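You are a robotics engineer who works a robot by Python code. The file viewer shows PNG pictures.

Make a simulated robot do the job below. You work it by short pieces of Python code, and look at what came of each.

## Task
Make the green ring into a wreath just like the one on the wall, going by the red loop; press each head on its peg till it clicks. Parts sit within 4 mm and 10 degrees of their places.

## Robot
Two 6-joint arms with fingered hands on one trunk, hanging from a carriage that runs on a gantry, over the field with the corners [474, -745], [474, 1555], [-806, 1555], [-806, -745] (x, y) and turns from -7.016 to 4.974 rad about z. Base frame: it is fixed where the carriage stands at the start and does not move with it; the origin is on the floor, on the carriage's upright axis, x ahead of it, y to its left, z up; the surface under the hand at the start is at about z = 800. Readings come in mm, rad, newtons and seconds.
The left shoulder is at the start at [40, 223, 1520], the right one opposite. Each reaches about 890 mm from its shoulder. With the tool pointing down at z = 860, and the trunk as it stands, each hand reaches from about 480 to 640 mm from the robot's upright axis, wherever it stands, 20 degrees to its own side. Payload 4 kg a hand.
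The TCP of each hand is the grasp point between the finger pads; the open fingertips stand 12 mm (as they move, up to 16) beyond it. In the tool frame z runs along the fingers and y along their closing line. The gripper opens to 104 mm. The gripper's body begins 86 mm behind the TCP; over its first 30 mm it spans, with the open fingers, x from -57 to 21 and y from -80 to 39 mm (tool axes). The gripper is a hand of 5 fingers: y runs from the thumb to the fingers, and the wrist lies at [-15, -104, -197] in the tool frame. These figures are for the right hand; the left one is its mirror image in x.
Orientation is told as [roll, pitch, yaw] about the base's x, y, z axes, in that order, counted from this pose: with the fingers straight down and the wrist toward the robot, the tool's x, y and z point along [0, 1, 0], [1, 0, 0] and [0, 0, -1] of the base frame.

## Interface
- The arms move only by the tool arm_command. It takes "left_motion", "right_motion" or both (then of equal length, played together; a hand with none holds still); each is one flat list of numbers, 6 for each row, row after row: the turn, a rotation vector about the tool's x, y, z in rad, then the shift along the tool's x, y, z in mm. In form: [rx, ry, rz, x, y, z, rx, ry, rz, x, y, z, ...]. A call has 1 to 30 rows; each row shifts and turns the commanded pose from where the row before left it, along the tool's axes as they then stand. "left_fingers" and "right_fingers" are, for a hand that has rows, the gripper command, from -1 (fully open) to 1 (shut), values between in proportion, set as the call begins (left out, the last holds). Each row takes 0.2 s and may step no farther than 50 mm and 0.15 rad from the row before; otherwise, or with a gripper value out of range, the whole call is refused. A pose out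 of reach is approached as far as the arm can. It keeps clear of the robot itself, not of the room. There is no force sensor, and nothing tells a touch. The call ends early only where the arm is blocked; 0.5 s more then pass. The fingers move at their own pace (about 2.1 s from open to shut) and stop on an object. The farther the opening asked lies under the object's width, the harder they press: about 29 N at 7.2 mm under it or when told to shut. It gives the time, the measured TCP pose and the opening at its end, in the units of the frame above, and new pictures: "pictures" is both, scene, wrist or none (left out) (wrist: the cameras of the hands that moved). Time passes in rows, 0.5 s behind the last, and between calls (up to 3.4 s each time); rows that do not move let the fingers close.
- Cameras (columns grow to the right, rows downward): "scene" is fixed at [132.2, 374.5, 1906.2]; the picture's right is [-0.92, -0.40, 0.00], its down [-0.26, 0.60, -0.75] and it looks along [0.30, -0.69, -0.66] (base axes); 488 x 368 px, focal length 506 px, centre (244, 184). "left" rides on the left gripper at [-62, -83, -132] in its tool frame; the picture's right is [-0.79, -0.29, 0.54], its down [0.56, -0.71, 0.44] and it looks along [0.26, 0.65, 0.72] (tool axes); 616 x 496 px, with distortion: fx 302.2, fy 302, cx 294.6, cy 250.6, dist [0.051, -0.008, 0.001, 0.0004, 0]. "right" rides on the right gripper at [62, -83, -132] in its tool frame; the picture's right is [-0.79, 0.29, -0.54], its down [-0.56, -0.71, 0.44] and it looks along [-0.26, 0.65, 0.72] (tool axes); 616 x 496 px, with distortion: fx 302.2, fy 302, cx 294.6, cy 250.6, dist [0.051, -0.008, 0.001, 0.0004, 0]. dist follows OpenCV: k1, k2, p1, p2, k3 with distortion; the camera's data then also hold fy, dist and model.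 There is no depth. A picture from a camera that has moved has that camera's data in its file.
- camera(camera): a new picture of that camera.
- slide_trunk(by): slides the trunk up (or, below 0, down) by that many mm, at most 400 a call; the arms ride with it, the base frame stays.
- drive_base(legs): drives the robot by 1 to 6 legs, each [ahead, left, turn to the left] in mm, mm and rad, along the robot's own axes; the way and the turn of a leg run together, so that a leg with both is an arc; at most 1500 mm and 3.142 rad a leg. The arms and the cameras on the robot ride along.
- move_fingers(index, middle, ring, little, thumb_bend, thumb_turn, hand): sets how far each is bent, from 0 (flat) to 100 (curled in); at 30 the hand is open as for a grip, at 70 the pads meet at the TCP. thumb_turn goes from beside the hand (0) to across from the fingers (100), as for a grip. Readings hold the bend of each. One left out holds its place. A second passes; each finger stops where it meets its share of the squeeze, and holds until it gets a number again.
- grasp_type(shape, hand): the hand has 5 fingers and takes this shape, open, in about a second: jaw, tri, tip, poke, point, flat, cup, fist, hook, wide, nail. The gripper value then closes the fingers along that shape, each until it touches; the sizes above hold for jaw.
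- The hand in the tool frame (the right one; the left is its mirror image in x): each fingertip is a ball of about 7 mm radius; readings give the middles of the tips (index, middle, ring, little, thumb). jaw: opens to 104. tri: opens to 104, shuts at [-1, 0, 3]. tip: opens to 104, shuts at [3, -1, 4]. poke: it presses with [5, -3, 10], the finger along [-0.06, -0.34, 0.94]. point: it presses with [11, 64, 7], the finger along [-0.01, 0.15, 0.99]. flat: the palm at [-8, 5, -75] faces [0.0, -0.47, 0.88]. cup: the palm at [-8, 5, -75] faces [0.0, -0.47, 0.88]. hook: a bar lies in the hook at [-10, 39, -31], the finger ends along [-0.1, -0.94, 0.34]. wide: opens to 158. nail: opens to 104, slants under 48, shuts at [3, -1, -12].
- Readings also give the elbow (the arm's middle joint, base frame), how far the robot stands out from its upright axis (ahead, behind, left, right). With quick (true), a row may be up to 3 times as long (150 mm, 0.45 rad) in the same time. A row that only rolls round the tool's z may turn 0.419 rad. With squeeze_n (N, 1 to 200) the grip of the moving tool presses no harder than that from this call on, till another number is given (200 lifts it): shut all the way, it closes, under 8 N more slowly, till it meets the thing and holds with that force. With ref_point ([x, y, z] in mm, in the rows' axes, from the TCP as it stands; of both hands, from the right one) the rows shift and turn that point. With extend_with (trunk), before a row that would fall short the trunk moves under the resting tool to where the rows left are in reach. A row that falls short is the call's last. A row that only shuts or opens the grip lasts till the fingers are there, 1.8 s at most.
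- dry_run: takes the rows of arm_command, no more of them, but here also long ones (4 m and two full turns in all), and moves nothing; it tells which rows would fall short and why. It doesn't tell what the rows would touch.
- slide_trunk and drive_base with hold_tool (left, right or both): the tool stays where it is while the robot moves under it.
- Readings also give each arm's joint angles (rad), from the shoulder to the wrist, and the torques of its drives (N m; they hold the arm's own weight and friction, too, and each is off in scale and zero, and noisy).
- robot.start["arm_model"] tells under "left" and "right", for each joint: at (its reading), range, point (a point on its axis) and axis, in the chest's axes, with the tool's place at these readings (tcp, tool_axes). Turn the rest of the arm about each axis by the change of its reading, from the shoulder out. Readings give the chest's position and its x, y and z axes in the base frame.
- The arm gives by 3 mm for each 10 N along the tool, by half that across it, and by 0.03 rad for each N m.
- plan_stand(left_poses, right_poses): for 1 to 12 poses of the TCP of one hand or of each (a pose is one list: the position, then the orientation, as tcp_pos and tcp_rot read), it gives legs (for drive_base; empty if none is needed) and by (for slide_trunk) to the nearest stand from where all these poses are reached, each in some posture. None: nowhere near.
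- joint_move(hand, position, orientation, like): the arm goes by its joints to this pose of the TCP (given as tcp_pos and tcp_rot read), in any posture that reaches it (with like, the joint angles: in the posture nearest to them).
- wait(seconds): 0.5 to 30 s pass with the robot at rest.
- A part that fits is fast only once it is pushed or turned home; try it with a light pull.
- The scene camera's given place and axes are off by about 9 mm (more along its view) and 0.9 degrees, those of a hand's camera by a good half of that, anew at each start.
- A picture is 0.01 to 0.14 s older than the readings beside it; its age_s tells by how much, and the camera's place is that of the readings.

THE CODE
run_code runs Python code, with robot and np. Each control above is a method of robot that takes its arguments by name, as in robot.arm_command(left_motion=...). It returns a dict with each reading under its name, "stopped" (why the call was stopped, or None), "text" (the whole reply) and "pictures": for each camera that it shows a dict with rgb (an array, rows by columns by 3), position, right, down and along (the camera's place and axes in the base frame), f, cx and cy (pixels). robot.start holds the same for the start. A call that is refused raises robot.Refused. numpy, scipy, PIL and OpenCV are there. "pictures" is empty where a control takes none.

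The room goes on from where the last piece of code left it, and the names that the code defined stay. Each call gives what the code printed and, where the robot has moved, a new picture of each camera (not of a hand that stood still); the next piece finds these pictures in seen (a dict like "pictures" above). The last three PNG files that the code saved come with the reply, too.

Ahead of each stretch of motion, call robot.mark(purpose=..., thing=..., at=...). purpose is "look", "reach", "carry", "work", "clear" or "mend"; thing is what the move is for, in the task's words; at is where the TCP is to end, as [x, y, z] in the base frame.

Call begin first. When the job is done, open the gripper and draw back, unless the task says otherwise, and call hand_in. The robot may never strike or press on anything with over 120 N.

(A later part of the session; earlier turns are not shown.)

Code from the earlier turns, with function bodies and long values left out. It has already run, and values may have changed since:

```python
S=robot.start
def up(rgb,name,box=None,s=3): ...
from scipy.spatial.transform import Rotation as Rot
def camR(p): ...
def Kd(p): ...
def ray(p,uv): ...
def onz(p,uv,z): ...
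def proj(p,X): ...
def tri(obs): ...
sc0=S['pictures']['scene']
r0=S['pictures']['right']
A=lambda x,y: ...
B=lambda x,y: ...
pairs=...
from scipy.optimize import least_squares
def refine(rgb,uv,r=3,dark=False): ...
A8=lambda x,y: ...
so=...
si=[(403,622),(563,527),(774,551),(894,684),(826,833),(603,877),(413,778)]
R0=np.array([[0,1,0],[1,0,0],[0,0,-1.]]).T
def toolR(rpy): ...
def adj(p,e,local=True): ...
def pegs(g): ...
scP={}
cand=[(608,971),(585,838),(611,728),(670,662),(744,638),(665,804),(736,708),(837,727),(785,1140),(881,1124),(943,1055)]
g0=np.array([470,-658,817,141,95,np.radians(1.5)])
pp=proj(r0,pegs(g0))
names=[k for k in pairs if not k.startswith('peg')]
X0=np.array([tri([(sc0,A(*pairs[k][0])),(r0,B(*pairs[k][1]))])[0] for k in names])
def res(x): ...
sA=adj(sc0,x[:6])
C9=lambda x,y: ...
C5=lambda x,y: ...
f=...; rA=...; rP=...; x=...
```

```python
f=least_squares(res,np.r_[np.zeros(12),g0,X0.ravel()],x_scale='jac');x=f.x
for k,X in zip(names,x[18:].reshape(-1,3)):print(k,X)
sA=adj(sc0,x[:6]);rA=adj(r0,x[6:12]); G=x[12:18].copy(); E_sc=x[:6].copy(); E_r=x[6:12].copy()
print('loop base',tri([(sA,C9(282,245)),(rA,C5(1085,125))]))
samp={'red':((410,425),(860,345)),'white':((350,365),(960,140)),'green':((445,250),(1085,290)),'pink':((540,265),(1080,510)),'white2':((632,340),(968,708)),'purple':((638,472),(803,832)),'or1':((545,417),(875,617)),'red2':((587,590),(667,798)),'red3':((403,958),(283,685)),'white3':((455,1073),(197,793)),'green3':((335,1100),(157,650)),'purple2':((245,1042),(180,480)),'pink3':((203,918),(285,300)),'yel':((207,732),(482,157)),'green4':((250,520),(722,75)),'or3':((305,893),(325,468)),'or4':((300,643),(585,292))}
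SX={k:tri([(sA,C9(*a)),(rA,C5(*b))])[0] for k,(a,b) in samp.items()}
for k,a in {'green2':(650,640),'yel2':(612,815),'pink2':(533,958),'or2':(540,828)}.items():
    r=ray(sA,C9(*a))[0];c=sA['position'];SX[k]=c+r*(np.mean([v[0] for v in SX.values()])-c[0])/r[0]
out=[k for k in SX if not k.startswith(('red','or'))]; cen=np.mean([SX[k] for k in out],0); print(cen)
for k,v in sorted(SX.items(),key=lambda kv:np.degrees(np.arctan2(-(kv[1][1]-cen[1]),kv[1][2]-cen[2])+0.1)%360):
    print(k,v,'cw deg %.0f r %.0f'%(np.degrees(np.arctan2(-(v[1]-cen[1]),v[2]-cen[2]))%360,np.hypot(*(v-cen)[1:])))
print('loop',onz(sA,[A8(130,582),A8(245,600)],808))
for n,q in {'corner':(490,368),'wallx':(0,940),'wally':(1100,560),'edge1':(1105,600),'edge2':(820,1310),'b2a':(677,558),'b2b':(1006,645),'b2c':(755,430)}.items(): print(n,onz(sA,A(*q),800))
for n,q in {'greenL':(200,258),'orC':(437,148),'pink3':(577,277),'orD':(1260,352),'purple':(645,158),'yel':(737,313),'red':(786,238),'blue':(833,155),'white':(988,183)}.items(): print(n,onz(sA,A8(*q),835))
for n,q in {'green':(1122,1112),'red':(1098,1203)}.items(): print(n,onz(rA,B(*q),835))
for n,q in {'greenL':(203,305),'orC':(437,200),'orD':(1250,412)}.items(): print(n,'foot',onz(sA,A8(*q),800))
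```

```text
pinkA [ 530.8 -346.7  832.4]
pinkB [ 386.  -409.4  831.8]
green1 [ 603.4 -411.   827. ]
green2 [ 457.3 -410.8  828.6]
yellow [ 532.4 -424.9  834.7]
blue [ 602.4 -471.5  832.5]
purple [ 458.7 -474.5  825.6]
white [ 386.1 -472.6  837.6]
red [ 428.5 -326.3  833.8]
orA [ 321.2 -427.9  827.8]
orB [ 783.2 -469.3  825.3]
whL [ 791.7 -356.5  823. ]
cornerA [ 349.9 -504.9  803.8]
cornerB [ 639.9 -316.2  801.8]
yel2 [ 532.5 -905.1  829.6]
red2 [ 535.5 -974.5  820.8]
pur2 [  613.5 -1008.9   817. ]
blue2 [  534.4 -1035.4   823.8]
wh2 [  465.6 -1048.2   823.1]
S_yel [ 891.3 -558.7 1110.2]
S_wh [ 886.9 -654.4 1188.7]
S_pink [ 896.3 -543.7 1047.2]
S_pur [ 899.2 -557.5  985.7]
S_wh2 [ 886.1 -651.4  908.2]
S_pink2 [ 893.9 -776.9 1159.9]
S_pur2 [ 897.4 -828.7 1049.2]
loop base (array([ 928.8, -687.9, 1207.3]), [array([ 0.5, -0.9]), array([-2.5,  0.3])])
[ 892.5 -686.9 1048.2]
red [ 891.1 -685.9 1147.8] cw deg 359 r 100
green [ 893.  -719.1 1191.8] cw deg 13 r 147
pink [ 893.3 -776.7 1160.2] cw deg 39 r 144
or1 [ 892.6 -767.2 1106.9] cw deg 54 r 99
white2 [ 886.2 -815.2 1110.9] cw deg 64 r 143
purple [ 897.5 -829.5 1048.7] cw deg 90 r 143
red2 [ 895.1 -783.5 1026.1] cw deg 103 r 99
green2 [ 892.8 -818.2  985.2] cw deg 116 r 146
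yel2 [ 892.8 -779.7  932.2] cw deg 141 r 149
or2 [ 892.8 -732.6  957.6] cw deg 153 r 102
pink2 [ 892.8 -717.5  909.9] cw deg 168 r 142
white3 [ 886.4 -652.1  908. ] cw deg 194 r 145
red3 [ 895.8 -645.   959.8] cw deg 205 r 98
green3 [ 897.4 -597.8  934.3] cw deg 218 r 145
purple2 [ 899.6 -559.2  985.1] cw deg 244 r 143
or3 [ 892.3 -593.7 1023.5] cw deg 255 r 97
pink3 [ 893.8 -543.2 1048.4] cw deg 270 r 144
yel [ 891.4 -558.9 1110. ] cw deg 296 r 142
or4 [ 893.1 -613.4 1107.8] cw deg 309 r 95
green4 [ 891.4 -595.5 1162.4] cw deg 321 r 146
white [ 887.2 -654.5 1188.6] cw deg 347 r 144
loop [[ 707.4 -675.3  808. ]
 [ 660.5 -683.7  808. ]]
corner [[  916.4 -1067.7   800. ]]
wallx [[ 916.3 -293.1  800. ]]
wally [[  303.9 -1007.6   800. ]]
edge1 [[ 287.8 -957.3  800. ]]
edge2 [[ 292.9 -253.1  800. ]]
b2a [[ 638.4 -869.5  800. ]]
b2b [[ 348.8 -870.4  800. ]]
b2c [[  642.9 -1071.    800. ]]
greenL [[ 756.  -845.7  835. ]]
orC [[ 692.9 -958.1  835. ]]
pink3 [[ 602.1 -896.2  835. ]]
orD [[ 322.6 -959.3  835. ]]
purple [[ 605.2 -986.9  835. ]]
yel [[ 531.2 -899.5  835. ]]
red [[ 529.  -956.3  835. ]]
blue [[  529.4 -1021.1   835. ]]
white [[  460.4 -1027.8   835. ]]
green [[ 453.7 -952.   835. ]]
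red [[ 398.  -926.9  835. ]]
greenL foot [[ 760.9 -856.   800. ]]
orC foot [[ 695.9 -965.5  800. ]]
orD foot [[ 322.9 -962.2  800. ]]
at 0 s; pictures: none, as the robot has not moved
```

```python
AM=S['arm_model']; JI=[0,1,3,4,5,6]
def rod(a,t):
    K=np.array([[0,-a[2],a[1]],[a[2],0,-a[0]],[-a[1],a[0],0]]);return np.eye(3)+np.sin(t)*K+(1-np.cos(t))*K@K
MD={h:dict(at=np.array(m['at']),ax=[np.array(a)/max(np.linalg.norm(a),1e-9) for a in m['axis']],pt=np.array(m['point']),tcp=np.array(m['tcp']),R=np.array(m['tool_axes']).T,rg=np.array(m['range'])) for h,m in AM.items()}
def fk(h,q):
    m=MD[h];R=np.eye(3);t=np.zeros(3);pts=[];axs=[]
    for j,i in enumerate(JI):
        pts.append(R@m['pt'][i]+t);axs.append(R@m['ax'][i])
        Rj=rod(m['ax'][i],q[j]-m['at'][i]);t=t+R@(m['pt'][i]-Rj@m['pt'][i]);R=R@Rj
    return R@m['tcp']+t,R@m['R'],np.array(pts),np.array(axs)
def ik(h,pos,R,chest,head=0,q0=None):
    Rz=Rot.from_euler('z',head).as_matrix();p=Rz.T@(np.array(pos)-chest);Rt=Rz.T@R
    m=MD[h];q=np.array(m['at'][JI] if q0 is None else q0,float);rg=m['rg'][JI]
    for it in range(60):
        t,Rc,pts,axs=fk(h,q);e=np.r_[p-t,200*Rot.from_matrix(Rt@Rc.T).as_rotvec()]
        if np.linalg.norm(e)<0.05:break
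        J=np.r_[np.cross(axs,t-pts).T,200*axs.T];dq=J.T@np.linalg.solve(J@J.T+25*np.eye(6),e)
        q=np.clip(q+dq*min(1,0.3/max(abs(dq).max(),1e-9)),rg[:,0],rg[:,1])
    return q,np.linalg.norm(e),(pts@Rz.T+chest),np.linalg.svd(np.r_[np.cross(axs,t-pts).T,200*axs.T])[1][-1]
PG=pegs(G)
H={'pinkA':(531,-347),'pinkB':(386,-409),'green1':(603,-411),'green2':(457,-411),'yellow1':(532,-425),'purple1':(459,-474),'white1':(386,-473),'red1':(428,-326),'orA':(321,-428),'orB':(783,-469),'whL':(792,-356),
'greenL':(760,-853),'orC':(696,-964),'pink3':(603,-899),'orD':(323,-961),'purple2':(607,-993),'yellow2':(532,-901),'red2':(530,-960),'white2':(461,-1030),'green3':(455,-955),'red3':(398,-928)}
for h,chest in [('right',(50,-450,1420)),('right',(50,-450,1350)),('right',(100,-500,1420)),('right',(0,-500,1300)),('left',(50,-600,1400))]:
    print(h,chest)
    for k,xy in list(H.items())+[('p%d'%i,PG[i,:2]) for i in (0,4,7,11)]:
        s=''
        for yaw in (-90,-60,-30,0,30,60,90):
            q,e,pts,sv=ik(h,[*xy,832],toolR([0,0,np.radians(yaw)]),np.array(chest,float),q0=MD['left']['at'][JI] if h=='left' else [0.3,0.4,1.4,-0.3,-1.0,0.1])
            s+=(' %6d/%2d'%(pts[2,1],sv) if e<1 else '     --   ')
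        print('%8s'%k,s)
l0=S['pictures']['left']
print('hoop foot',tri([(sA,A(285,1175)),(l0,(472,310))]))
up(sc0['rgb'],'a.png',(0,230,300,368),4.5)
```

```text
--        --        --      -550/55
  green2      --        --        --        --        --        --        --   
 yellow1      --        --        --        --        --        --        --   
 purple1      --        --        --        --        --        --        --   
  white1      --        --        --        --        --        --        --   
    red1      --        --        --        --        --        --        --   
     orA      --        --        --        --        --        --        --   
     orB      --        --        --        --        --        --        --   
     whL      --        --        --        --        --        --        --   
  greenL      --        --        --        --        --        --        --   
     orC      --        --      -777/34     --        --        --        --   
   pink3    -716/77   -735/96   -769/94   -810/86   -837/72   -832/28     --   
     orD    -840/78   -887/71   -946/43   -984/ 6     --     -1001/41   -973/54
 purple2    -766/52   -789/85   -821/83   -853/64   -863/18     --        --   
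 yellow2    -727/104   -751/102   -793/97   -842/86   -873/79   -869/67   -841/36
    red2    -767/98   -795/102   -836/92   -878/75   -897/69   -884/45     --   
  white2    -832/97   -868/98   -908/75   -941/53   -947/57   -924/36     --   
  green3    -784/102   -819/98   -869/91   -916/67   -940/62   -927/64   -895/50
    red3    -778/96   -817/91   -876/81   -931/62   -967/46   -957/64   -926/65
      p0    -579/52   -578/84   -591/84   -622/92   -663/101   -692/86   -694/37
      p4    -676/111   -694/100   -738/95   -799/91   -849/83   -859/90   -836/77
      p7    -548/96   -553/81   -590/80   -670/84   -767/73   -824/70   -820/76
     p11      --        --        --        --        --      -582/97   -604/102
right (100, -500, 1420)
   pinkA      --        --        --        --        --        --        --   
   pinkB      --        --        --        --        --        --        --   
  green1      --        --        --        --        --        --        --   
  green2      --        --        --        --        --        --        --   
 yellow1      --        --        --        --        --        --        --   
 purple1      --        --        --        --        --        --        --   
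  white1      --        --        --        --        --        --        --   
    red1      --        --        --        --        --        --        --   
     orA      --        --        --        --        --        --        --   
     orB      --        --        --        --        --        --        --   
     whL      --        --        --        --        --        --        --   
  greenL      --        --        --        --        --        --        --   
     orC      --      -781/34   -804/60   -836/43     --        --        --   
   pink3    -736/82   -752/88   -782/81   -824/80   -859/75   -864/54     --   
     orD    -816/97   -848/82   -897/54   -944/40  -1003/27  -1011/53   -990/69
 purple2    -790/67   -810/84   -841/76   -878/65   -900/49     --        --   
 yellow2    -740/102   -758/92   -795/83   -844/80   -886/75   -894/77   -874/57
    red2    -782/100   -804/92   -842/82   -887/71   -920/67   -918/61   -892/26
  white2    -843/103   -872/91   -910/70   -951/50   -975/54   -963/52   -933/23
  green3    -789/104   -815/92   -859/79   -909/66   -950/58   -951/72   -927/64
    red3    -772/102   -800/88   -848/75   -904/67   -957/52   -968/69   -946/77
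      p0    -607/38   -606/74   -616/68   -638/73   -676/92   -707/90   -715/49
      p4    -686/104   -699/88   -734/80   -787/87   -843/81   -866/89   -853/89
      p7      --        --      -602/53   -651/83   -728/84   -783/80   -789/85
     p11      --        --        --        --        --      -595/100   -616/105
right (0, -500, 1300)
   pinkA      --        --        --        --        --        --        --   
   pinkB      --        --        --        --        --        --        --   
  green1      --        --        --        --        --        --        --   
  green2      --        --        --        --        --        --        --   
 yellow1      --        --        --        --        --        --        --   
 purple1      --        --        --        --        --        --        --   
  white1      --        --        --        --        --        --        --   
    red1      --        --        --        --        --        --        --   
     orA      --        --        --        --        --        --        --   
     orB      --        --        --        --        --        --        --   
     whL      --        --        --        --        --        --        --   
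  greenL      --        --        --        --        --        --        --   
     orC      --        --      -799/28     --        --        --        --   
   pink3    -735/68   -750/96   -781/101   -822/98   -853/81   -855/39     --   
     orD    -835/79   -886/68   -973/47  -1052/ 5  -1064/ 4  -1059/30  -1022/53
 purple2    -787/47   -807/84   -840/97   -875/78   -891/42     --        --   
 yellow2    -739/103   -757/106   -797/102   -850/97   -888/93   -890/77   -866/46
    red2    -781/99   -805/105   -847/102   -895/92   -921/82   -913/59     --   
  white2    -847/100   -883/97   -934/90   -976/73   -989/67   -968/55   -931/23
  green3    -791/107   -822/99   -878/91   -937/83   -969/77   -960/73   -927/62
    red3    -777/100   -810/90   -878/79   -953/70   -998/64   -993/67   -958/72
      p0      --      -607/68   -615/85   -640/93   -678/105   -708/75     --   
      p4    -686/114   -696/104   -733/98   -794/94   -850/91   -868/97   -851/83
      p7      --        --        --      -627/77   -726/69   -797/67   -804/73
     p11      --        --        --        --        --      -591/99   -618/103
left (50, -600, 1400)
   pinkA    -316/82   -313/99   -343/95   -393/90   -433/80   -454/90   -458/93
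   pinkB    -351/92   -360/87   -411/89   -479/85     --        --        --   
  green1    -364/42   -369/87   -398/95   -438/81   -465/73   -477/78   -477/47
  green2    -358/105   -365/96   -408/94   -466/85   -503/70     --        --   
 yellow1    -372/93   -379/103   -415/97   -463/83   -492/73   -504/87   -502/83
 purple1    -415/104   -431/98   -476/95     --        --        --        --   
  white1    -423/91   -441/89   -493/92     --        --        --        --   
    red1    -275/102   -270/89   -306/87   -372/91   -428/79   -457/87   -464/106
     orA    -372/81   -385/81   -444/86     --        --        --        --   
     orB      --        --        --        --        --        --        --   
     whL      --        --        --        --        --        --        --   
  greenL      --        --        --        --        --        --        --   
     orC      --        --        --        --        --        --        --   
   pink3      --        --        --        --        --        --        --   
     orD      --        --        --        --        --        --        --   
 purple2      --        --        --        --        --        --        --   
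 yellow2      --        --        --        --        --        --        --   
    red2      --        --        --        --        --        --        --   
  white2      --        --        --        --        --        --        --   
  green3      --        --        --        --        --        --        --   
    red3      --        --        --        --        --        --        --   
      p0      --      -505/36     --        --        --        --        --   
      p4      --        --        --        --        --        --        --   
      p7      --        --        --        --        --        --        --   
     p11    -465/105   -486/103     --        --        --        --        --   
hoop foot (array([ 203.5,  401.8, 1931.2]), [array([2976.9,  698. ]), array([-31.4, -23.2])])
at 0 s; pictures: a.png
```

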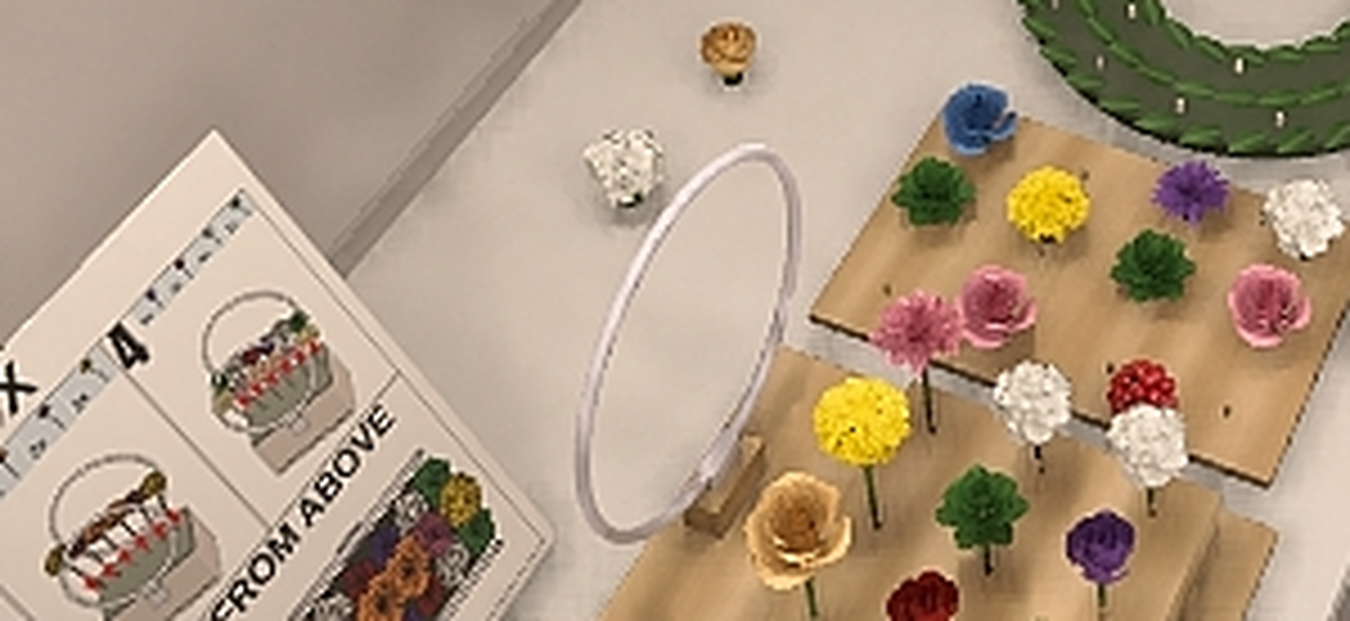

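```python
for k,(a,b) in {'dahlia':((457,1052),(133,180)),'whiteLong':((558,1115),(0,305)),'dahliafoot':((467,1141),(138,336)),'hoopfoot':((312,1150),(215,215))}.items(): print(k,tri([(sA,A(*a)),(rA,B(*b))]))
A45=lambda x,y:np.array([x/4.5-.5,y/4.5+230-.5])
ft=onz(sA,A45(720,490),815)[0];print('hoop foot',ft)
for q in [(755,145),(800,220),(580,440),(620,540),(650,240)]:
    r=ray(sA,A45(*q))[0];c=sA['position'];print(q,c+r*(ft[0]-c[0])/r[0])
print('card foot',onz(sA,A45(555,540),800))
print('left hoop foot',onz(l0,(472,310),820))
QS=[0.3,0.4,1.4,-0.3,-1.0,0.1]
def ok(xy,yaw,st,zs=(828,900)):
    worst=1e9
    for z in zs:
        q,e,pts,sv=ik('right',[*xy,z],toolR([0,0,np.radians(yaw)]),np.array(st[:3],float),st[3],QS)
        rg=MD['right']['rg'][JI];mg=np.minimum(q-rg[:,0],rg[:,1]-q).min()
        if e>1 or mg<0.06 or pts[2,1]<-960: return 0
        worst=min(worst,sv)
    return worst
import itertools,time
GA=[(H[k],y) for k,y in [('pinkA',0),('red1',0),('orA',0),('green1',0),('orB',0),('whL',0)]]+[(PG[i,:2],y) for i,y in [(0,0),(7,0),(8,0),(9,-30),(11,-50),(11,50),(13,30)]]
t=time.time();out=[]
for st in itertools.product((80,140,200),(-150,-220,-290),(1340,1400,1460),(-0.25,0,0.25)):
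    v=[ok(xy,y,st,(828,)) for xy,y in GA];out.append((sum(a>40 for a in v),min([a for a in v if a>40]+[999]),st,np.round(v)))
out.sort(key=lambda o:(-o[0],-o[1]))
for o in out[:8]:print(o)
print(time.time()-t)
```

```text
dahlia (array([ 526.4, -255.2,  921.9]), [array([0.3, 0.4]), array([ 1.1, -0.5])])
whiteLong (array([ 463.4, -257.1,  894.1]), [array([-0.1, -0.1]), array([-0.5,  0.3])])
dahliafoot (array([ 526. , -254.3,  835.6]), [array([-0.1, -0.1]), array([-0.2,  0.1])])
hoopfoot (array([ 618.7, -217.4,  828.8]), [array([-1.1, -1.6]), array([-3.4,  1.7])])
hoop foot [ 621.5 -185.7  815. ]
(755, 145) [ 621.5 -266.3 1013.8]
(800, 220) [ 621.5 -295.3  921.4]
(580, 440) [621.5 -96.4 982.9]
(620, 540) [ 621.5 -104.7  885.4]
(650, 240) [ 621.5 -173.3 1043.1]
card foot [[ 695.  -130.9  800. ]]
left hoop foot [[623.8 332.9 820. ]]
(np.int64(11), np.float64(45.813471686634955), (80, -150, 1400, 0.25), array([87., 79., 53., 88., 55., 64., 49.,  0.,  0., 54., 95., 46., 52.]))
(np.int64(11), np.float64(41.09024352947106), (140, -150, 1340, -0.25), array([ 0.,  0., 75., 96., 45., 41., 89., 44., 61., 86., 91., 95., 92.]))
(np.int64(10), np.float64(60.83490462667579), (140, -150, 1400, 0), array([86.,  0., 87., 90., 68., 61., 67., 11., 16., 64., 89., 74., 72.]))
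(np.int64(10), np.float64(53.63994684341656), (80, -220, 1400, 0.25), array([81.,  0., 65., 88., 68., 54., 63.,  0., 12., 68., 93., 59., 61.]))
(np.int64(10), np.float64(52.31911744568442), (80, -220, 1340, 0.25), array([88.,  0., 83., 96., 89., 83., 70.,  0.,  0., 58., 91., 52., 64.]))
(np.int64(10), np.float64(51.344660866979275), (140, -150, 1340, 0), array([89.,  0., 74., 96., 90., 85., 78.,  0.,  0., 51., 92., 68., 79.]))
(np.int64(10), np.float64(47.819246647717264), (200, -150, 1400, -0.25), array([ 0.,  0., 85., 91., 71., 57., 81., 34., 48., 80., 82., 91., 87.]))
(np.int64(10), np.float64(45.56990210080809), (200, -150, 1460, 0), array([69., 60., 46., 77., 62., 53., 55.,  3., 16., 34., 72., 65., 62.]))
8.647112846374512
at 0 s; pictures: none, as the robot has not moved
```

```python
def bfk(h,Q):
    m=MD[h];n=len(Q);R=np.tile(np.eye(3),(n,1,1));t=np.zeros((n,3));pts=[];axs=[]
    for j,i in enumerate(JI):
        pts.append(R@m['pt'][i]+t);axs.append(R@m['ax'][i]);a=m['ax'][i]
        K=np.array([[0,-a[2],a[1]],[a[2],0,-a[0]],[-a[1],a[0],0]]);th=Q[:,j]-m['at'][i]
        Rj=np.eye(3)+np.sin(th)[:,None,None]*K+(1-np.cos(th))[:,None,None]*(K@K)
        t=t+np.einsum('nij,nj->ni',R,m['pt'][i]-Rj@m['pt'][i]);R=R@Rj
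    return R@m['tcp']+t,R@m['R'],np.stack(pts,1),np.stack(axs,1)
def bik(h,P,Rt,q0,its=45):
    Q=np.tile(q0,(len(P),1)).astype(float) if np.ndim(q0)==1 else q0.copy();rg=MD[h]['rg'][JI]
    for it in range(its):
        t,Rc,pts,axs=bfk(h,Q);e=np.c_[P-t,200*Rot.from_matrix(Rt@Rc.transpose(0,2,1)).as_rotvec()]
        J=np.concatenate([np.cross(axs,t[:,None]-pts),200*axs],2).transpose(0,2,1)
        dq=(J.transpose(0,2,1)@np.linalg.solve(J@J.transpose(0,2,1)+25*np.eye(6),e[...,None]))[...,0]
        Q=np.clip(Q+dq*np.minimum(1,0.3/np.maximum(abs(dq).max(1),1e-9))[:,None],rg[:,0],rg[:,1])
    return Q,np.linalg.norm(e,axis=1),pts,np.linalg.svd(J,compute_uv=False)[:,-1],np.minimum(Q-rg[:,0],rg[:,1]-Q).min(1)
YS=np.arange(-105,106,15)
def table(items,st,z=830):
    Rz=Rot.from_euler('z',st[3]).as_matrix()
    P=np.array([Rz.T@(np.r_[xy,z]-np.array(st[:3])) for xy in items for y in YS]);Rt=np.array([Rz.T@toolR([0,0,np.radians(y)]) for y in YS]*len(items))
    Q,e,pts,sv,mg=bik('right',P,Rt,np.array(QS));el=pts[:,2]@Rz.T+np.array(st[:3])
    return np.where((e<1)&(mg>0.05)&(el[:,1]>-960),sv,0).reshape(len(items),-1),Q.reshape(len(items),-1,6)
KA=['pinkA','pinkB','green1','green2','yellow1','purple1','white1','red1','orA','orB','whL'];PA=[0,7,8,9,10,11,12,13,18,19,20]
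itA=[H[k] for k in KA]+[PG[i,:2] for i in PA]
out=[];t=time.time()
for st in itertools.product((80,140,200),(-100,-170,-240),(1330,1390,1450),(-0.15,0,0.15)):
    T,_=table(itA,st);n=(T>45).sum(1);out.append((np.minimum(n,6).sum(),(n>0).sum(),st))
out.sort(key=lambda o:(-o[1],-o[0]));print(out[:6],time.time()-t)
def show(keys,pg,st):
    T,_=table([H[k] for k in keys]+[PG[i,:2] for i in pg],st);print(st);print('%8s'%'',' '.join('%4d'%y for y in YS))
    for k,r in zip(keys+pg,T):print('%8s'%k,' '.join('%4d'%v if v else '   .' for v in r))
show(KA,PA,out[0][2])
```

```text
[(np.int64(132), np.int64(22), (200, -100, 1390, -0.15)), (np.int64(132), np.int64(22), (200, -170, 1450, 0)), (np.int64(132), np.int64(22), (200, -170, 1450, 0.15)), (np.int64(131), np.int64(22), (140, -100, 1330, -0.15)), (np.int64(131), np.int64(22), (200, -100, 1450, 0)), (np.int64(131), np.int64(22), (200, -170, 1390, -0.15))] 8.011486291885376
(200, -100, 1390, -0.15)
         -105  -90  -75  -60  -45  -30  -15    0   15   30   45   60   75   90  105
   pinkA    .    .    .    .    .    .   82   91   91   89   89   91   94   97   98
   pinkB   94   85   76   68   65   72   87   86   79   72   69   70   74   77   78
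  green1  101  101   94   86   81   82   89   94   94   94   96  101  103   94   83
  green2  103   93   83   76   73   78   88   89   83   78   77   80   84   88   89
 yellow1  110  101   91   83   80   83   90   92   88   86   87   92   98  101   98
 purple1  105   97   89   83   81   84   90   85   78   73   73   80   86   89   90
  white1   98   91   84   78   74   75   84   84   72   63   60   66   73   77   79
    red1    .    .    .    .    .    .    .   89   85   81   78   77   77   78   77
     orA   89   81   72   63   56   57   72   86   75   64   59   60   64   68   70
     orB    .    .   30   56   65   69   75   80   70   48    .    .    .    .    .
     whL    .    .    .   47   61   63   67   76   85   73   49    .    .    .    .
       0   71   86   92   90   86   82   75   70   65   52   24    .    .    .    .
       7   84   85   80   62   40   18   15    5   30   50   50   47   44   41   40
       8   87   88   87   72   52   31   15   19    8   30   50   55   56   57   59
       9   95   94   92   84   71   57   47   41   31   30   46   63   65   67   69
      10  102   98   93   88   84   80   78   68   56   52   60   74   76   77   78
      11  108  102   96   91   88   88   87   79   71   69   75   85   83   81   78
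      12  108  105   98   93   90   90   88   82   77   78   83   81   74   65   56
      13   95  100   98   94   90   88   84   79   76   76   70   56   37    .    .
      18   95   95   94   85   70   56   45   36   29   40   60   61   61   61   60
      19  105  101   97   92   87   83   76   65   57   59   69   75   73   71   68
      20  105  104   99   94   90   87   80   73   70   72   73   66   55   42   27
at 0 s; pictures: none, as the robot has not moved
```

```python
out=[]
for st in itertools.product((110,150),(-100,-140,-180,-220),(1330,1370,1410),(-0.1,0,0.1,0.2)):
    T,_=table(itA,st);n=(T>45).sum(1);out.append((np.minimum(n,7).sum(),(n>0).sum(),st))
out.sort(key=lambda o:(-o[1],-o[0]));print(out[:6]);show(KA,PA,out[0][2])
KB=['greenL','orC','orD','pink3','purple2','yellow2','red2','red3','white2','green3'];PB=[1,2,3,4,5,6,14,15,16,17]
itB=[H[k] for k in KB]+[PG[i,:2] for i in PB];out=[]
for st in itertools.product((110,150),(-350,-420,-490,-560),(1330,1370,1410),(-0.2,-0.1,0,0.1)):
    T,_=table(itB,st);n=(T>45).sum(1);out.append((np.minimum(n,9).sum(),(n>0).sum(),st))
out.sort(key=lambda o:(-o[1],-o[0]));print(out[:6]);show(KB,PB,out[0][2])
print(robot.plan_stand(right_poses=[[792,-356,830,0,0,0],[783,-469,830,0,0,0],[635,-654,840,0,0,0]])['text'])
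```

```text
[(np.int64(153), np.int64(22), (150, -140, 1370, 0)), (np.int64(153), np.int64(22), (150, -180, 1370, 0)), (np.int64(153), np.int64(22), (150, -180, 1410, 0.1)), (np.int64(151), np.int64(22), (150, -140, 1410, 0.1)), (np.int64(151), np.int64(22), (150, -180, 1410, 0.2)), (np.int64(150), np.int64(22), (150, -140, 1410, 0))]
(150, -140, 1370, 0)
         -105  -90  -75  -60  -45  -30  -15    0   15   30   45   60   75   90  105
   pinkA    .    .    .    .    .    .   81   89   91   89   87   88   91   95   97
   pinkB    .    .    .    .   68   71   82   87   80   73   69   67   68   71   73
  green1  102  107  102   94   88   86   90   94   95   93   93   98  104   97   87
  green2  107   99   90   81   77   78   85   89   83   78   75   75   78   82   85
 yellow1  116  108   98   90   85   85   89   92   89   85   84   86   92   97   97
 purple1  107  101   93   87   84   85   89   87   80   73   70   72   77   82   85
  white1   98   93   87   81   77   77   81   83   78   69   61   59   63   68   72
    red1    .    .    .    .    .    .    .    .   85   80   76   74   74   75   75
     orA    .    .    .   67   60   60   72   85   79   71   64   59   59   61   63
     orB    .    .   28   57   70   75   80   83   76   58   26    .    .    .    .
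     whL    .    .    .   39   60   67   71   79   86   75   53    2    .    .    .
       0   79   92   99   99   94   87   79   71   67   63   51   26    .    .    .
       7   67   66   62   52   34    .    .    .    .   29    .    .    .   46   48
       8   75   75   74   68   52   30    .    .    .   15    .    .    .   48   52
       9   87   87   87   86   73   57   38   24   23   19   14   35   49   56   60
      10   99   97   93   90   88   81   74   70   60   48   45   56   66   69   72
      11  108  104   98   94   91   90   90   84   73   65   66   75   79   79   79
      12  111  108  103   98   95   93   91   84   76   73   77   82   78   73   66
      13   98  104  104  100   96   93   88   80   74   74   74   67   55   39   15
      18   85   85   84   81   69   51   32   20   20    8   30   48   54   57   60
      19  101   99   96   94   92   85   78   68   55   48   54   69   69   70   71
      20  106  106  103   99   95   91   84   74   66   65   72   71   65   57   49
[(np.int64(174), np.int64(20), (150, -490, 1370, -0.1)), (np.int64(172), np.int64(20), (150, -420, 1370, 0)), (np.int64(171), np.int64(20), (150, -420, 1330, -0.1)), (np.int64(171), np.int64(20), (150, -420, 1370, -0.1)), (np.int64(171), np.int64(20), (150, -490, 1410, 0)), (np.int64(170), np.int64(20), (150, -420, 1330, -0.2))]
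(150, -490, 1370, -0.1)
         -105  -90  -75  -60  -45  -30  -15    0   15   30   45   60   75   90  105
  greenL    .    .   26   55   67   72   79   82   70   48    .    .    .    .    .
     orC    .   52   72   82   85   85   84   79   68   50    0    .    .    .    .
     orD   87   87   86   81   65   47   28    .    .    .    .    .    .    .    .
   pink3   97  103  101   96   93   93   94   92   89   88   89   81   68   53   35
 purple2   85   96   99   97   94   91   86   80   76   72   61   42    .    .    .
 yellow2  112  107  101   95   92   93   93   88   83   81   86   91   85   79   72
    red2  109  107  102   97   95   93   88   80   74   75   80   77   70   62   53
    red3  100   96   93   90   87   81   77   73   59    .    .    .    .   73   75
  white2  101  100   98   96   89   79   66    .    .    .    .    .    .   54   48
  green3  106  102   97   94   92   90   85   74   62    .    .    .   75   74   73
       1    .    .    .    .    .   79   83   92   98  101  103  105   99   84   68
       2   93  100   98   91   85   85   90   95   97   97   99  103   99   87   74
       3  109  107   99   91   87   88   92   94   92   90   92   98  103   95   86
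       4  113  104   95   89   86   88   92   90   85   82   82   87   93   95   93
       5  105   97   89   83   80   84   89   86   80   75   74   76   81   85   87
       6    .    .    .    .   70   76   86   85   78   73   70   70   72   75   77
      14    .    .    .    .    .    .    .   89   96   98   99  102  106  106   95
      15  105  105   97   88   82   83   89   94   94   92   93   97  103  106   98
      16  110  100   90   82   79   82   88   90   85   82   81   83   88   92   92
      17    .    .    .    .    .    .   83   87   82   77   74   74   75   76   76
legs: [[150.0, -75.0, 0.0]]
by: -400.0
at 0 s; pictures: scene
```

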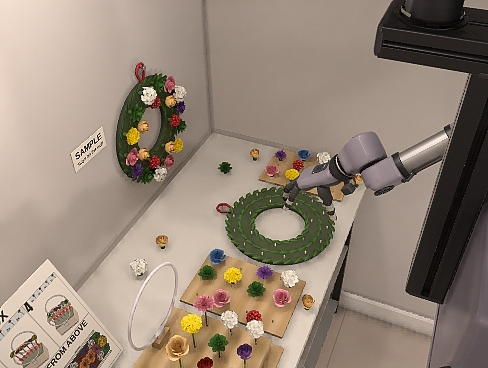

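```python
CMD={h:[np.array(S[h+'_tcp_pos'],float),toolR([0,0,0])] for h in('left','right')}
LOG=[];PICS=[]
def smoothpath(pts,rad=25):
    pts=[np.array(p,float) for p in pts];out=[pts[0]]
    for a,b,c in zip(pts,pts[1:],pts[2:]):
        r1=min(rad,np.linalg.norm(b-a)*(0.5 if a is not pts[0] else 0.7));r2=min(rad*1.6,np.linalg.norm(c-b)*0.5)
        p=b+(a-b)/max(np.linalg.norm(a-b),1e-6)*r1;q=b+(c-b)/max(np.linalg.norm(c-b),1e-6)*r2
        for t in np.linspace(0,1,12):out.append((1-t)**2*p+2*t*(1-t)*b+t*t*q)
    out.append(pts[-1]);return np.array(out)
def plan(h,pts,R1=None,v=32,w=0.13,rot=(0,1),rad=25,nmin=1):
    p0,Ra=CMD[h];R1=Ra if R1 is None else R1
    P=smoothpath([p0]+list(pts),rad);s=np.r_[0,np.cumsum(np.linalg.norm(np.diff(P,axis=0),axis=1))];L=s[-1]
    rv=Rot.from_matrix(Ra.T@R1).as_rotvec()
    for n in range(nmin,60):
        t=np.arange(n+1)/n;a=min(0.3,2.5/n) if n>2 else 1e-6
        u=np.where(t<a,t*t/(2*a),np.where(t>1-a,1-a-(1-t)**2/(2*a),t-a/2))/(1-a)
        Q=np.stack([np.interp(u*L,s,P[:,i]) for i in range(3)],1) if L>1e-6 else np.tile(p0,(n+1,1))
        k=np.clip((u-rot[0])/(rot[1]-rot[0]),0,1)
        if np.linalg.norm(np.diff(Q,axis=0),axis=1).max()<=v and np.diff(k).max()*np.linalg.norm(rv)<=w:break
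    return [(Q[i],Ra@Rot.from_rotvec(rv*k[i]).as_matrix()) for i in range(1,n+1)]
def rows(h,poses):
    p,R=CMD[h];o=[]
    for q,Rn in poses:
        o+=list(Rot.from_matrix(R.T@Rn).as_rotvec())+list(R.T@(q-p));p,R=q,Rn
    return [float(a) for a in o]
def brief(r,h='right'):
    p=np.array(r[h+'_tcp_pos']);dR=Rot.from_matrix(toolR(r[h+'_tcp_rot'])@CMD[h][1].T).as_rotvec()
    print('t %.1f'%r['time'],'stop',r['stopped'],'tcp',p,'meas-cmd',p-CMD[h][0],'drot(deg)',np.degrees(dR),'gap',r[h+'_finger_gap'])
def run(h,poses,grip=None,pic='wrist',tag='',**kw):
    global last
    a={h+'_motion':rows(h,poses),'pictures':pic}
    if grip is not None:a[h+'_fingers']=float(grip)
    r=robot.arm_command(**a,**kw);CMD[h]=[poses[-1][0].copy(),poses[-1][1].copy()];last=r
    LOG.append((tag,r,[CMD[h][0].copy(),CMD[h][1].copy()]));brief(r,h)
    if h in r['pictures']:PICS.append(dict(r['pictures'][h],tag=tag,r=r,cmd=[CMD[h][0].copy(),CMD[h][1].copy()]))
    return r
pl=plan('left',[CMD['left'][0]+[-260,0,130]],v=42)
print(len(pl));print(robot.dry_run(left_motion=rows('left',pl))['text'])
for p,R in pl[::3]+pl[-1:]:
    q,e,pts,sv=ik('left',p,R,np.array([0,0,1521.]));print(p,np.round(q,2).tolist(),round(e,1),pts[2],round(sv))
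```

```text
10
left hand would fall short: row 7, 8, 9, 10 (row 7: the arm can't take that pose from this posture; short by 13.0 mm and 0.0 rad; the last pose is in reach with the trunk moved by -400.0 mm; with extend_with the robot looks for a place from which the rows are in reach)
left fingertips at the last pose, as now bent (base frame): [[390.0, 414.0, 1182.0], [391.0, 435.0, 1181.0], [391.0, 456.0, 1185.0], [387.0, 480.0, 1203.0], [273.0, 425.0, 1183.0]]
[ 585.5  425.2 1058. ] [0.34, 0.37, 1.4, 0.4, -1.11, -0.07] 0.0 [ 177.   347.7 1229.4] 98
[ 497.1  425.2 1102.2] [0.04, 0.57, 1.85, 0.5, -1.21, 0.16] 0.0 [  81.7  409.4 1233.2] 83
[ 393.1  425.2 1154.2] [-0.52, 1.19, 2.27, 0.62, -0.88, 0.73] 42.4 [  33.5  563.8 1465.1] 8
[ 332.4  425.2 1184.5] [-0.58, 1.42, 2.51, 1.02, -0.76, 0.55] 204.4 [   9.4  536.6 1379.4] 17
[ 332.4  425.2 1184.5] [-0.58, 1.42, 2.51, 1.02, -0.76, 0.55] 204.4 [   9.4  536.6 1379.4] 17
at 0 s; pictures: scene
```

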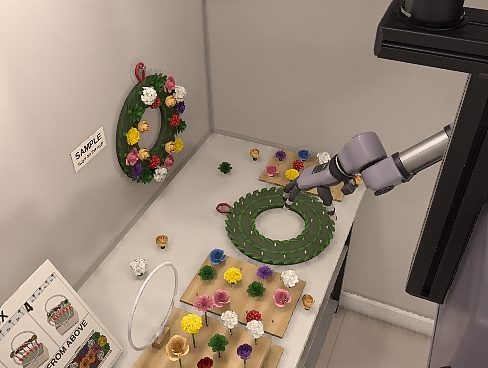

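```python
qL0=MD['left']['at'][JI]
for q in ([-0.25,0.5,2.25,0.39,-1.1,-0.08],[-0.4,0.55,2.35,0.39,-1.1,-0.08],[-0.5,0.6,2.35,0.39,-0.9,-0.08],[-0.45,0.5,2.35,0.39,-0.8,-0.08],[-0.5,0.7,2.35,0.39,-1.1,-0.08]):
    t,R,pts,_=fk('left',np.array(q));print(q,t+[150,-150,1386],np.degrees(Rot.from_matrix(R@R0.T).as_euler('xyz')),'elbow',pts[2]+[150,-150,1386],'wrist',pts[4]+[150,-150,1386])
qL=np.array([-0.45,0.58,2.35,0.39,-1.0,-0.08]);t,R,pts,_=fk('left',qL)
pl=plan('left',[t+[0,0,1521.4]],R,v=42);print(len(pl),pl[-1][0]);print(robot.dry_run(left_motion=rows('left',pl))['text'])
```

```text
[-0.25, 0.5, 2.25, 0.39, -1.1, -0.08] [584.  186.4 997.3] [ 10.3  -9.5 -21.1] elbow [ 144.6  237.9 1085.9] wrist [ 450.3  215.9 1174.2]
[-0.4, 0.55, 2.35, 0.39, -1.1, -0.08] [532.4 177.  985.8] [ 10.6  -5.4 -24.7] elbow [ 103.6  252.8 1104. ] wrist [ 412.1  208.8 1171.7]
[-0.5, 0.6, 2.35, 0.39, -0.9, -0.08] [526.7 171.4 982.6] [ 11.3 -10.5 -27.6] elbow [  80.4  267.3 1122.2] wrist [ 393.   214.2 1156.7]
[-0.45, 0.5, 2.35, 0.39, -0.8, -0.08] [ 556.8  145.5 1008. ] [  8.4 -21.  -24.8] elbow [  85.9  237.9 1100.9] wrist [ 398.3  203.1 1154.9]
[-0.5, 0.7, 2.35, 0.39, -1.1, -0.08] [499.5 211.  969.6] [ 14.9   3.1 -28.6] elbow [  90.4  294.7 1140.5] wrist [ 400.   223.9 1169.5]
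9 [ 380.1  325.6 1119.6]
every row is in reach
left fingertips at the last pose, as now bent (base frame): [[428.0, 290.0, 1123.0], [437.0, 309.0, 1126.0], [445.0, 327.0, 1134.0], [448.0, 348.0, 1156.0], [328.0, 351.0, 1110.0]]
at 0 s; pictures: scene
```

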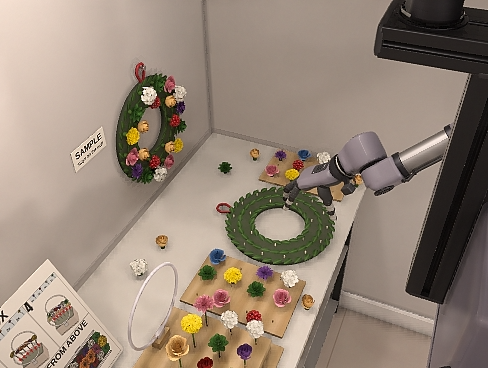

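```python
rng=np.random.default_rng(0);rg=MD['left']['rg'][JI]
Q=np.clip(qL0+rng.normal(0,1,(400000,6))*[0.5,0.4,0.6,0.4,0.5,0.3]+[-0.3,0.1,0.6,0,0.3,0],rg[:,0]+0.12,rg[:,1]-0.12)
t,R,pts,_=bfk('left',Q);hp=np.array([[-11,65,10],[31,66,6],[55,60,-12],[0,-66,10],[-62,-83,-132]])
W=t[:,None]+np.einsum('nij,kj->nki',R,hp)+[150,-150,1386]
okk=(W[:,:,2].min(1)>1040)&((W[:,:,0]<570)|(W[:,:,2]>1100)).all(1)&(W[:,:,0].max(1)<660)&(W[:,:,1].min(1)>110)
cost=np.linalg.norm(t-MD['left']['tcp'],axis=1)/200+np.linalg.norm(Rot.from_matrix(R@R0.T).as_rotvec(),axis=1)+0.3*np.linalg.norm(Q-qL0,axis=1)
idx=np.where(okk)[0];idx=idx[np.argsort(cost[idx])][:6]
for i in idx:print(np.round(Q[i],2).tolist(),t[i]+[150,-150,1386],np.degrees(Rot.from_matrix(R[i]@R0.T).as_euler('xyz')),'elbow',pts[i,2]+[150,-150,1386],round(cost[i],2))
i=idx[0];pl=plan('left',[t[i]+[0,0,1521.4]],R[i],v=42);print(len(pl),pl[-1][0]);print(robot.dry_run(left_motion=rows('left',pl))['text'])
```

```text
[0.2, 0.42, 2.39, 0.38, -1.89, 0.29] [ 591.5  177.  1127.7] [ 1.4 -0.  -0.7] elbow [ 281.   212.  1083.2] 1.81
[0.24, 0.76, 2.22, 0.65, -1.87, 0.45] [ 595.6  265.2 1133.1] [5.3 9.8 5.9] elbow [ 279.5  308.9 1150.1] 1.92
[-0.27, 0.91, 2.39, 0.33, -1.14, 0.51] [ 591.5  230.8 1097.9] [ 10.8 -12.7  -8.1] elbow [ 162.6  344.5 1174.1] 1.94
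[0.02, 0.68, 2.39, 0.39, -1.61, 0.21] [ 590.1  234.8 1118. ] [14.9 -3.1 -8. ] elbow [ 225.1  288.  1117.9] 1.94
[0.18, 0.63, 2.39, 0.64, -1.85, 0.38] [ 581.   191.3 1131.4] [ 1.4  4.4 -5.8] elbow [ 268.8  276.3 1118.1] 1.95
[-0.09, 0.77, 2.39, 0.26, -1.46, 0.41] [ 592.9  258.3 1122.2] [15.6 -9.5 -0.3] elbow [ 198.1  312.4 1137.1] 1.98
10 [ 441.5  327.  1263.1]
every row is in reach
left fingertips at the last pose, as now bent (base frame): [[499.0, 315.0, 1260.0], [501.0, 336.0, 1260.0], [501.0, 357.0, 1264.0], [497.0, 380.0, 1283.0], [382.0, 327.0, 1262.0]]
at 0 s; pictures: scene
```

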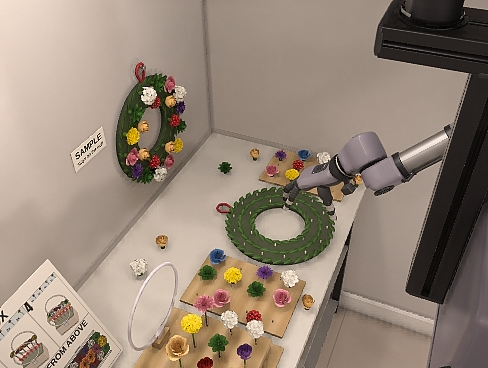

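```python
PICS.append(dict(r0,tag='start',r=S,cmd=None))
robot.mark(purpose='clear',thing='left hand, out of the way of the hoop for the drive',at=[442,327,1263])
r=run('left',plan('left',[[442,327,1263]],toolR([0,0,0]),v=42),pic='wrist',tag='tuck')
PICS.pop()
robot.mark(purpose='reach',thing='orange head',at=[512,-667,1060])
r=robot.drive_base(legs=[[150,-150,0]]);print(r['text'])
def snap(tag,r=None):
    c=robot.camera(camera='right');p=c['pictures']['right'];PICS.append(dict(p,tag=tag,r=r if r is not None else last,cmd=[a.copy() for a in CMD['right']]));return PICS[-1]
p=snap('drive',r);up(p['rgb'],'a.png',None,2.5)
```

```text
t 2.5 stop None tcp [ 441.1  326.1 1260.9] meas-cmd [-0.9 -0.9 -2.1] drot(deg) [ 0.1 -0.1  0.1] gap 103.8
time: 4.3
left_tcp_pos: [592.2, 176.1, 1260.0]
left_tcp_rot: [0.0, -0.001, -0.002]
left_finger_gap: 103.8
left_shape: jaw
left_bend: [30.0, 30.0, 30.0, 30.0, 30.0, 98.0]
left_fingertips: [[-11.1, 58.0, 3.1], [9.7, 59.5, 4.6], [31.4, 59.7, -0.5], [55.5, 54.4, -18.4], [0.8, -59.2, 2.0]]
left_joint angles: [0.183, 0.452, 0.0, 2.395, 0.421, -1.862, 0.342]
left_joint torques: [8.72, 5.72, 0.26, 5.71, -0.59, 0.79, 0.07]
left_elbow: [276.7, 226.2, 1222.4]
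right_tcp_pos: [511.7, -667.6, 1058.2]
right_tcp_rot: [0.0, -0.001, -0.001]
right_finger_gap: 103.9
right_shape: jaw
right_bend: [30.0, 30.0, 30.0, 30.0, 30.0, 98.0]
right_fingertips: [[11.5, 58.4, 3.6], [-10.4, 58.2, 4.2], [-30.8, 59.1, -0.1], [-55.1, 55.3, -18.1], [0.4, -59.4, 2.0]]
right_joint angles: [-0.789, 1.279, 0.0, 1.869, 0.377, -0.361, 0.922]
right_joint torques: [2.88, 8.02, 0.82, 3.07, -0.66, 0.31, -0.05]
right_elbow: [139.9, -701.3, 1429.2]
trunk travel left (down, up): [-693.0, 107.0]
robot x, y, heading: [150.1, -146.1, 0.0]
stands out: [518.0, 94.0, 444.0, 624.0]
chest position: [150.9, -149.4, 1520.5]
chest axes: [[1.0, -0.0014, 0.0001], [0.0014, 1.0, 0.0], [-0.0001, 0.0, 1.0]]
at 4 s; pictures: scene, right, left, a.png
```

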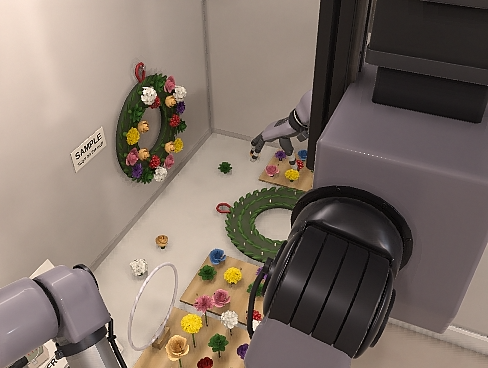

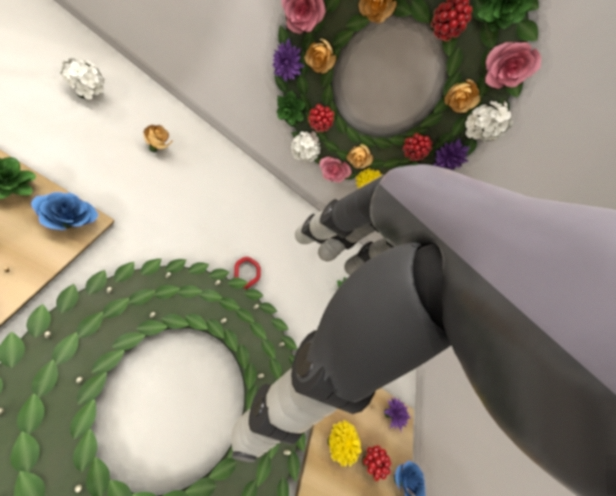

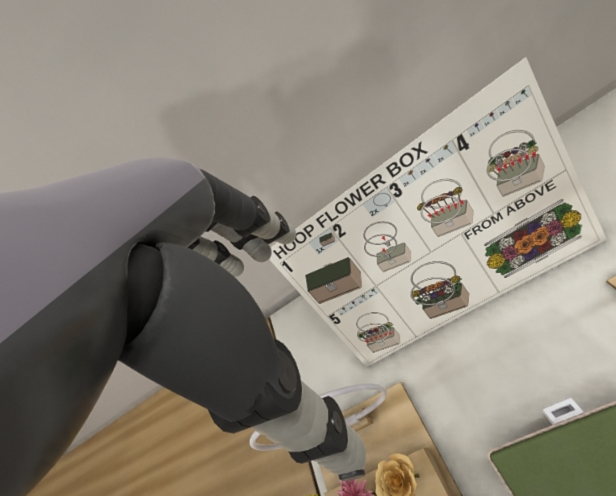

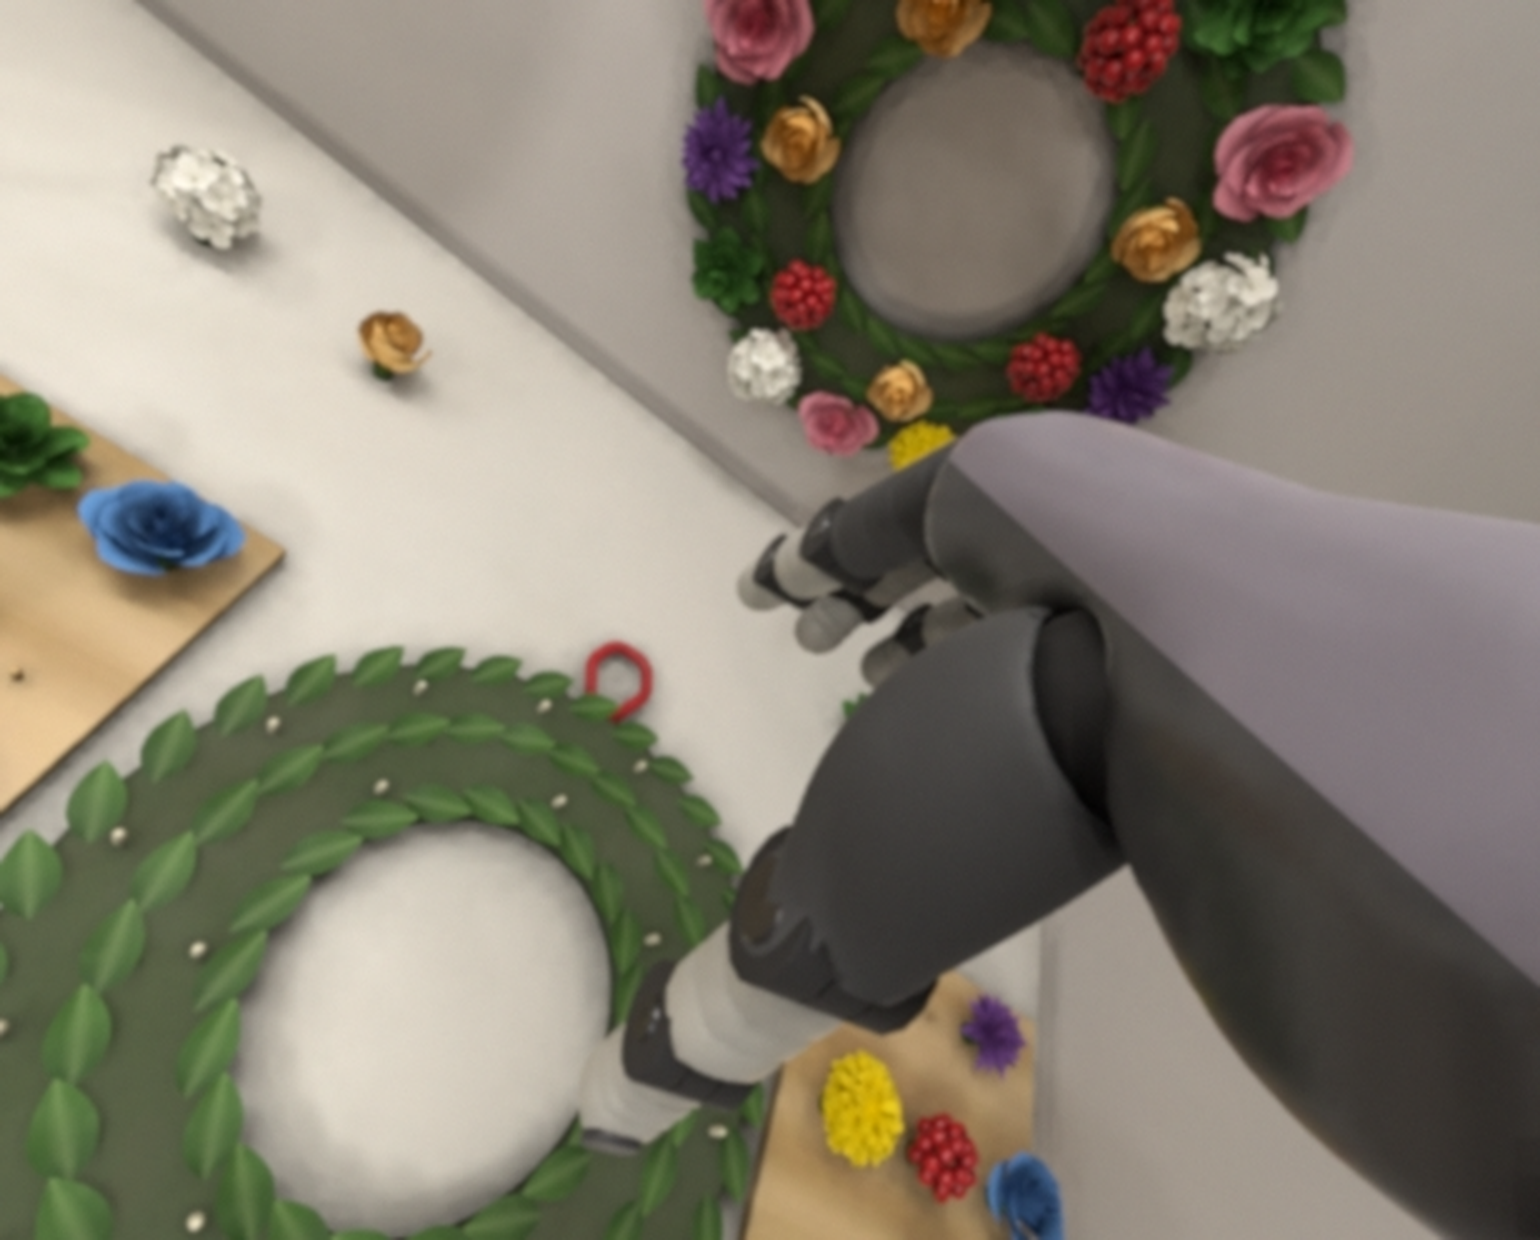

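```python
robot.mark(purpose='reach',thing='orange head',at=[512,-667,923])
r=robot.slide_trunk(by=-135);print(r['right_tcp_pos'],r['right_tcp_rot'],r['stopped'])
r=robot.grasp_type(shape='tri',hand='right');print(r['text']);last=r
CMD['right']=[np.array(r['right_tcp_pos'],float),toolR(r['right_tcp_rot'])]
p=snap('low',r);up(p['rgb'],'a.png',None,2.5)
print({k:v for k,v in p.items() if k in('position','right','down','along')})
```

```text
[513.3, -666.2, 923.7] [0.0, -0.001, -0.001] None
time: 7.4
left_tcp_pos: [593.3, 176.3, 1127.5]
left_tcp_rot: [0.0, -0.001, 0.0]
left_finger_gap: 103.8
left_shape: jaw
left_bend: [30.0, 30.0, 30.0, 30.0, 30.0, 98.0]
left_fingertips: [[-11.1, 58.0, 3.1], [9.7, 59.5, 4.6], [31.4, 59.7, -0.5], [55.5, 54.4, -18.4], [0.8, -59.2, 2.0]]
left_joint angles: [0.185, 0.452, 0.0, 2.395, 0.421, -1.864, 0.342]
left_joint torques: [8.99, 5.24, 0.21, 5.26, -0.61, 0.7, 0.05]
left_elbow: [279.3, 224.1, 1085.2]
right_tcp_pos: [513.3, -666.7, 923.6]
right_tcp_rot: [0.0, -0.001, -0.001]
right_finger_gap: 103.8
right_shape: tri
right_bend: [30.0, 30.0, 92.0, 92.0, 30.0, 98.0]
right_fingertips: [[11.5, 58.4, 3.6], [-10.4, 58.2, 4.2], [-26.3, -6.5, -51.0], [-41.9, -9.9, -55.6], [0.4, -59.4, 2.0]]
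right_joint angles: [-0.784, 1.274, 0.0, 1.871, 0.386, -0.367, 0.909]
right_joint torques: [2.79, 8.03, 0.78, 2.93, -0.6, 0.38, -0.08]
right_elbow: [138.5, -704.4, 1296.0]
trunk travel left (down, up): [-558.0, 242.0]
robot x, y, heading: [150.5, -146.6, 0.0]
stands out: [518.0, 94.0, 444.0, 623.0]
chest position: [151.9, -150.4, 1385.5]
chest axes: [[1.0, -0.0014, 0.0], [0.0014, 1.0, 0.0], [0.0, 0.0, 1.0]]
{'position': array([ 430.1, -604.7, 1055.9]), 'right': array([ 0.3, -0.8,  0.5]), 'down': array([-0.7, -0.6, -0.4]), 'along': array([ 0.6, -0.3, -0.7])}
at 7 s; pictures: scene, right, left, a.png
```

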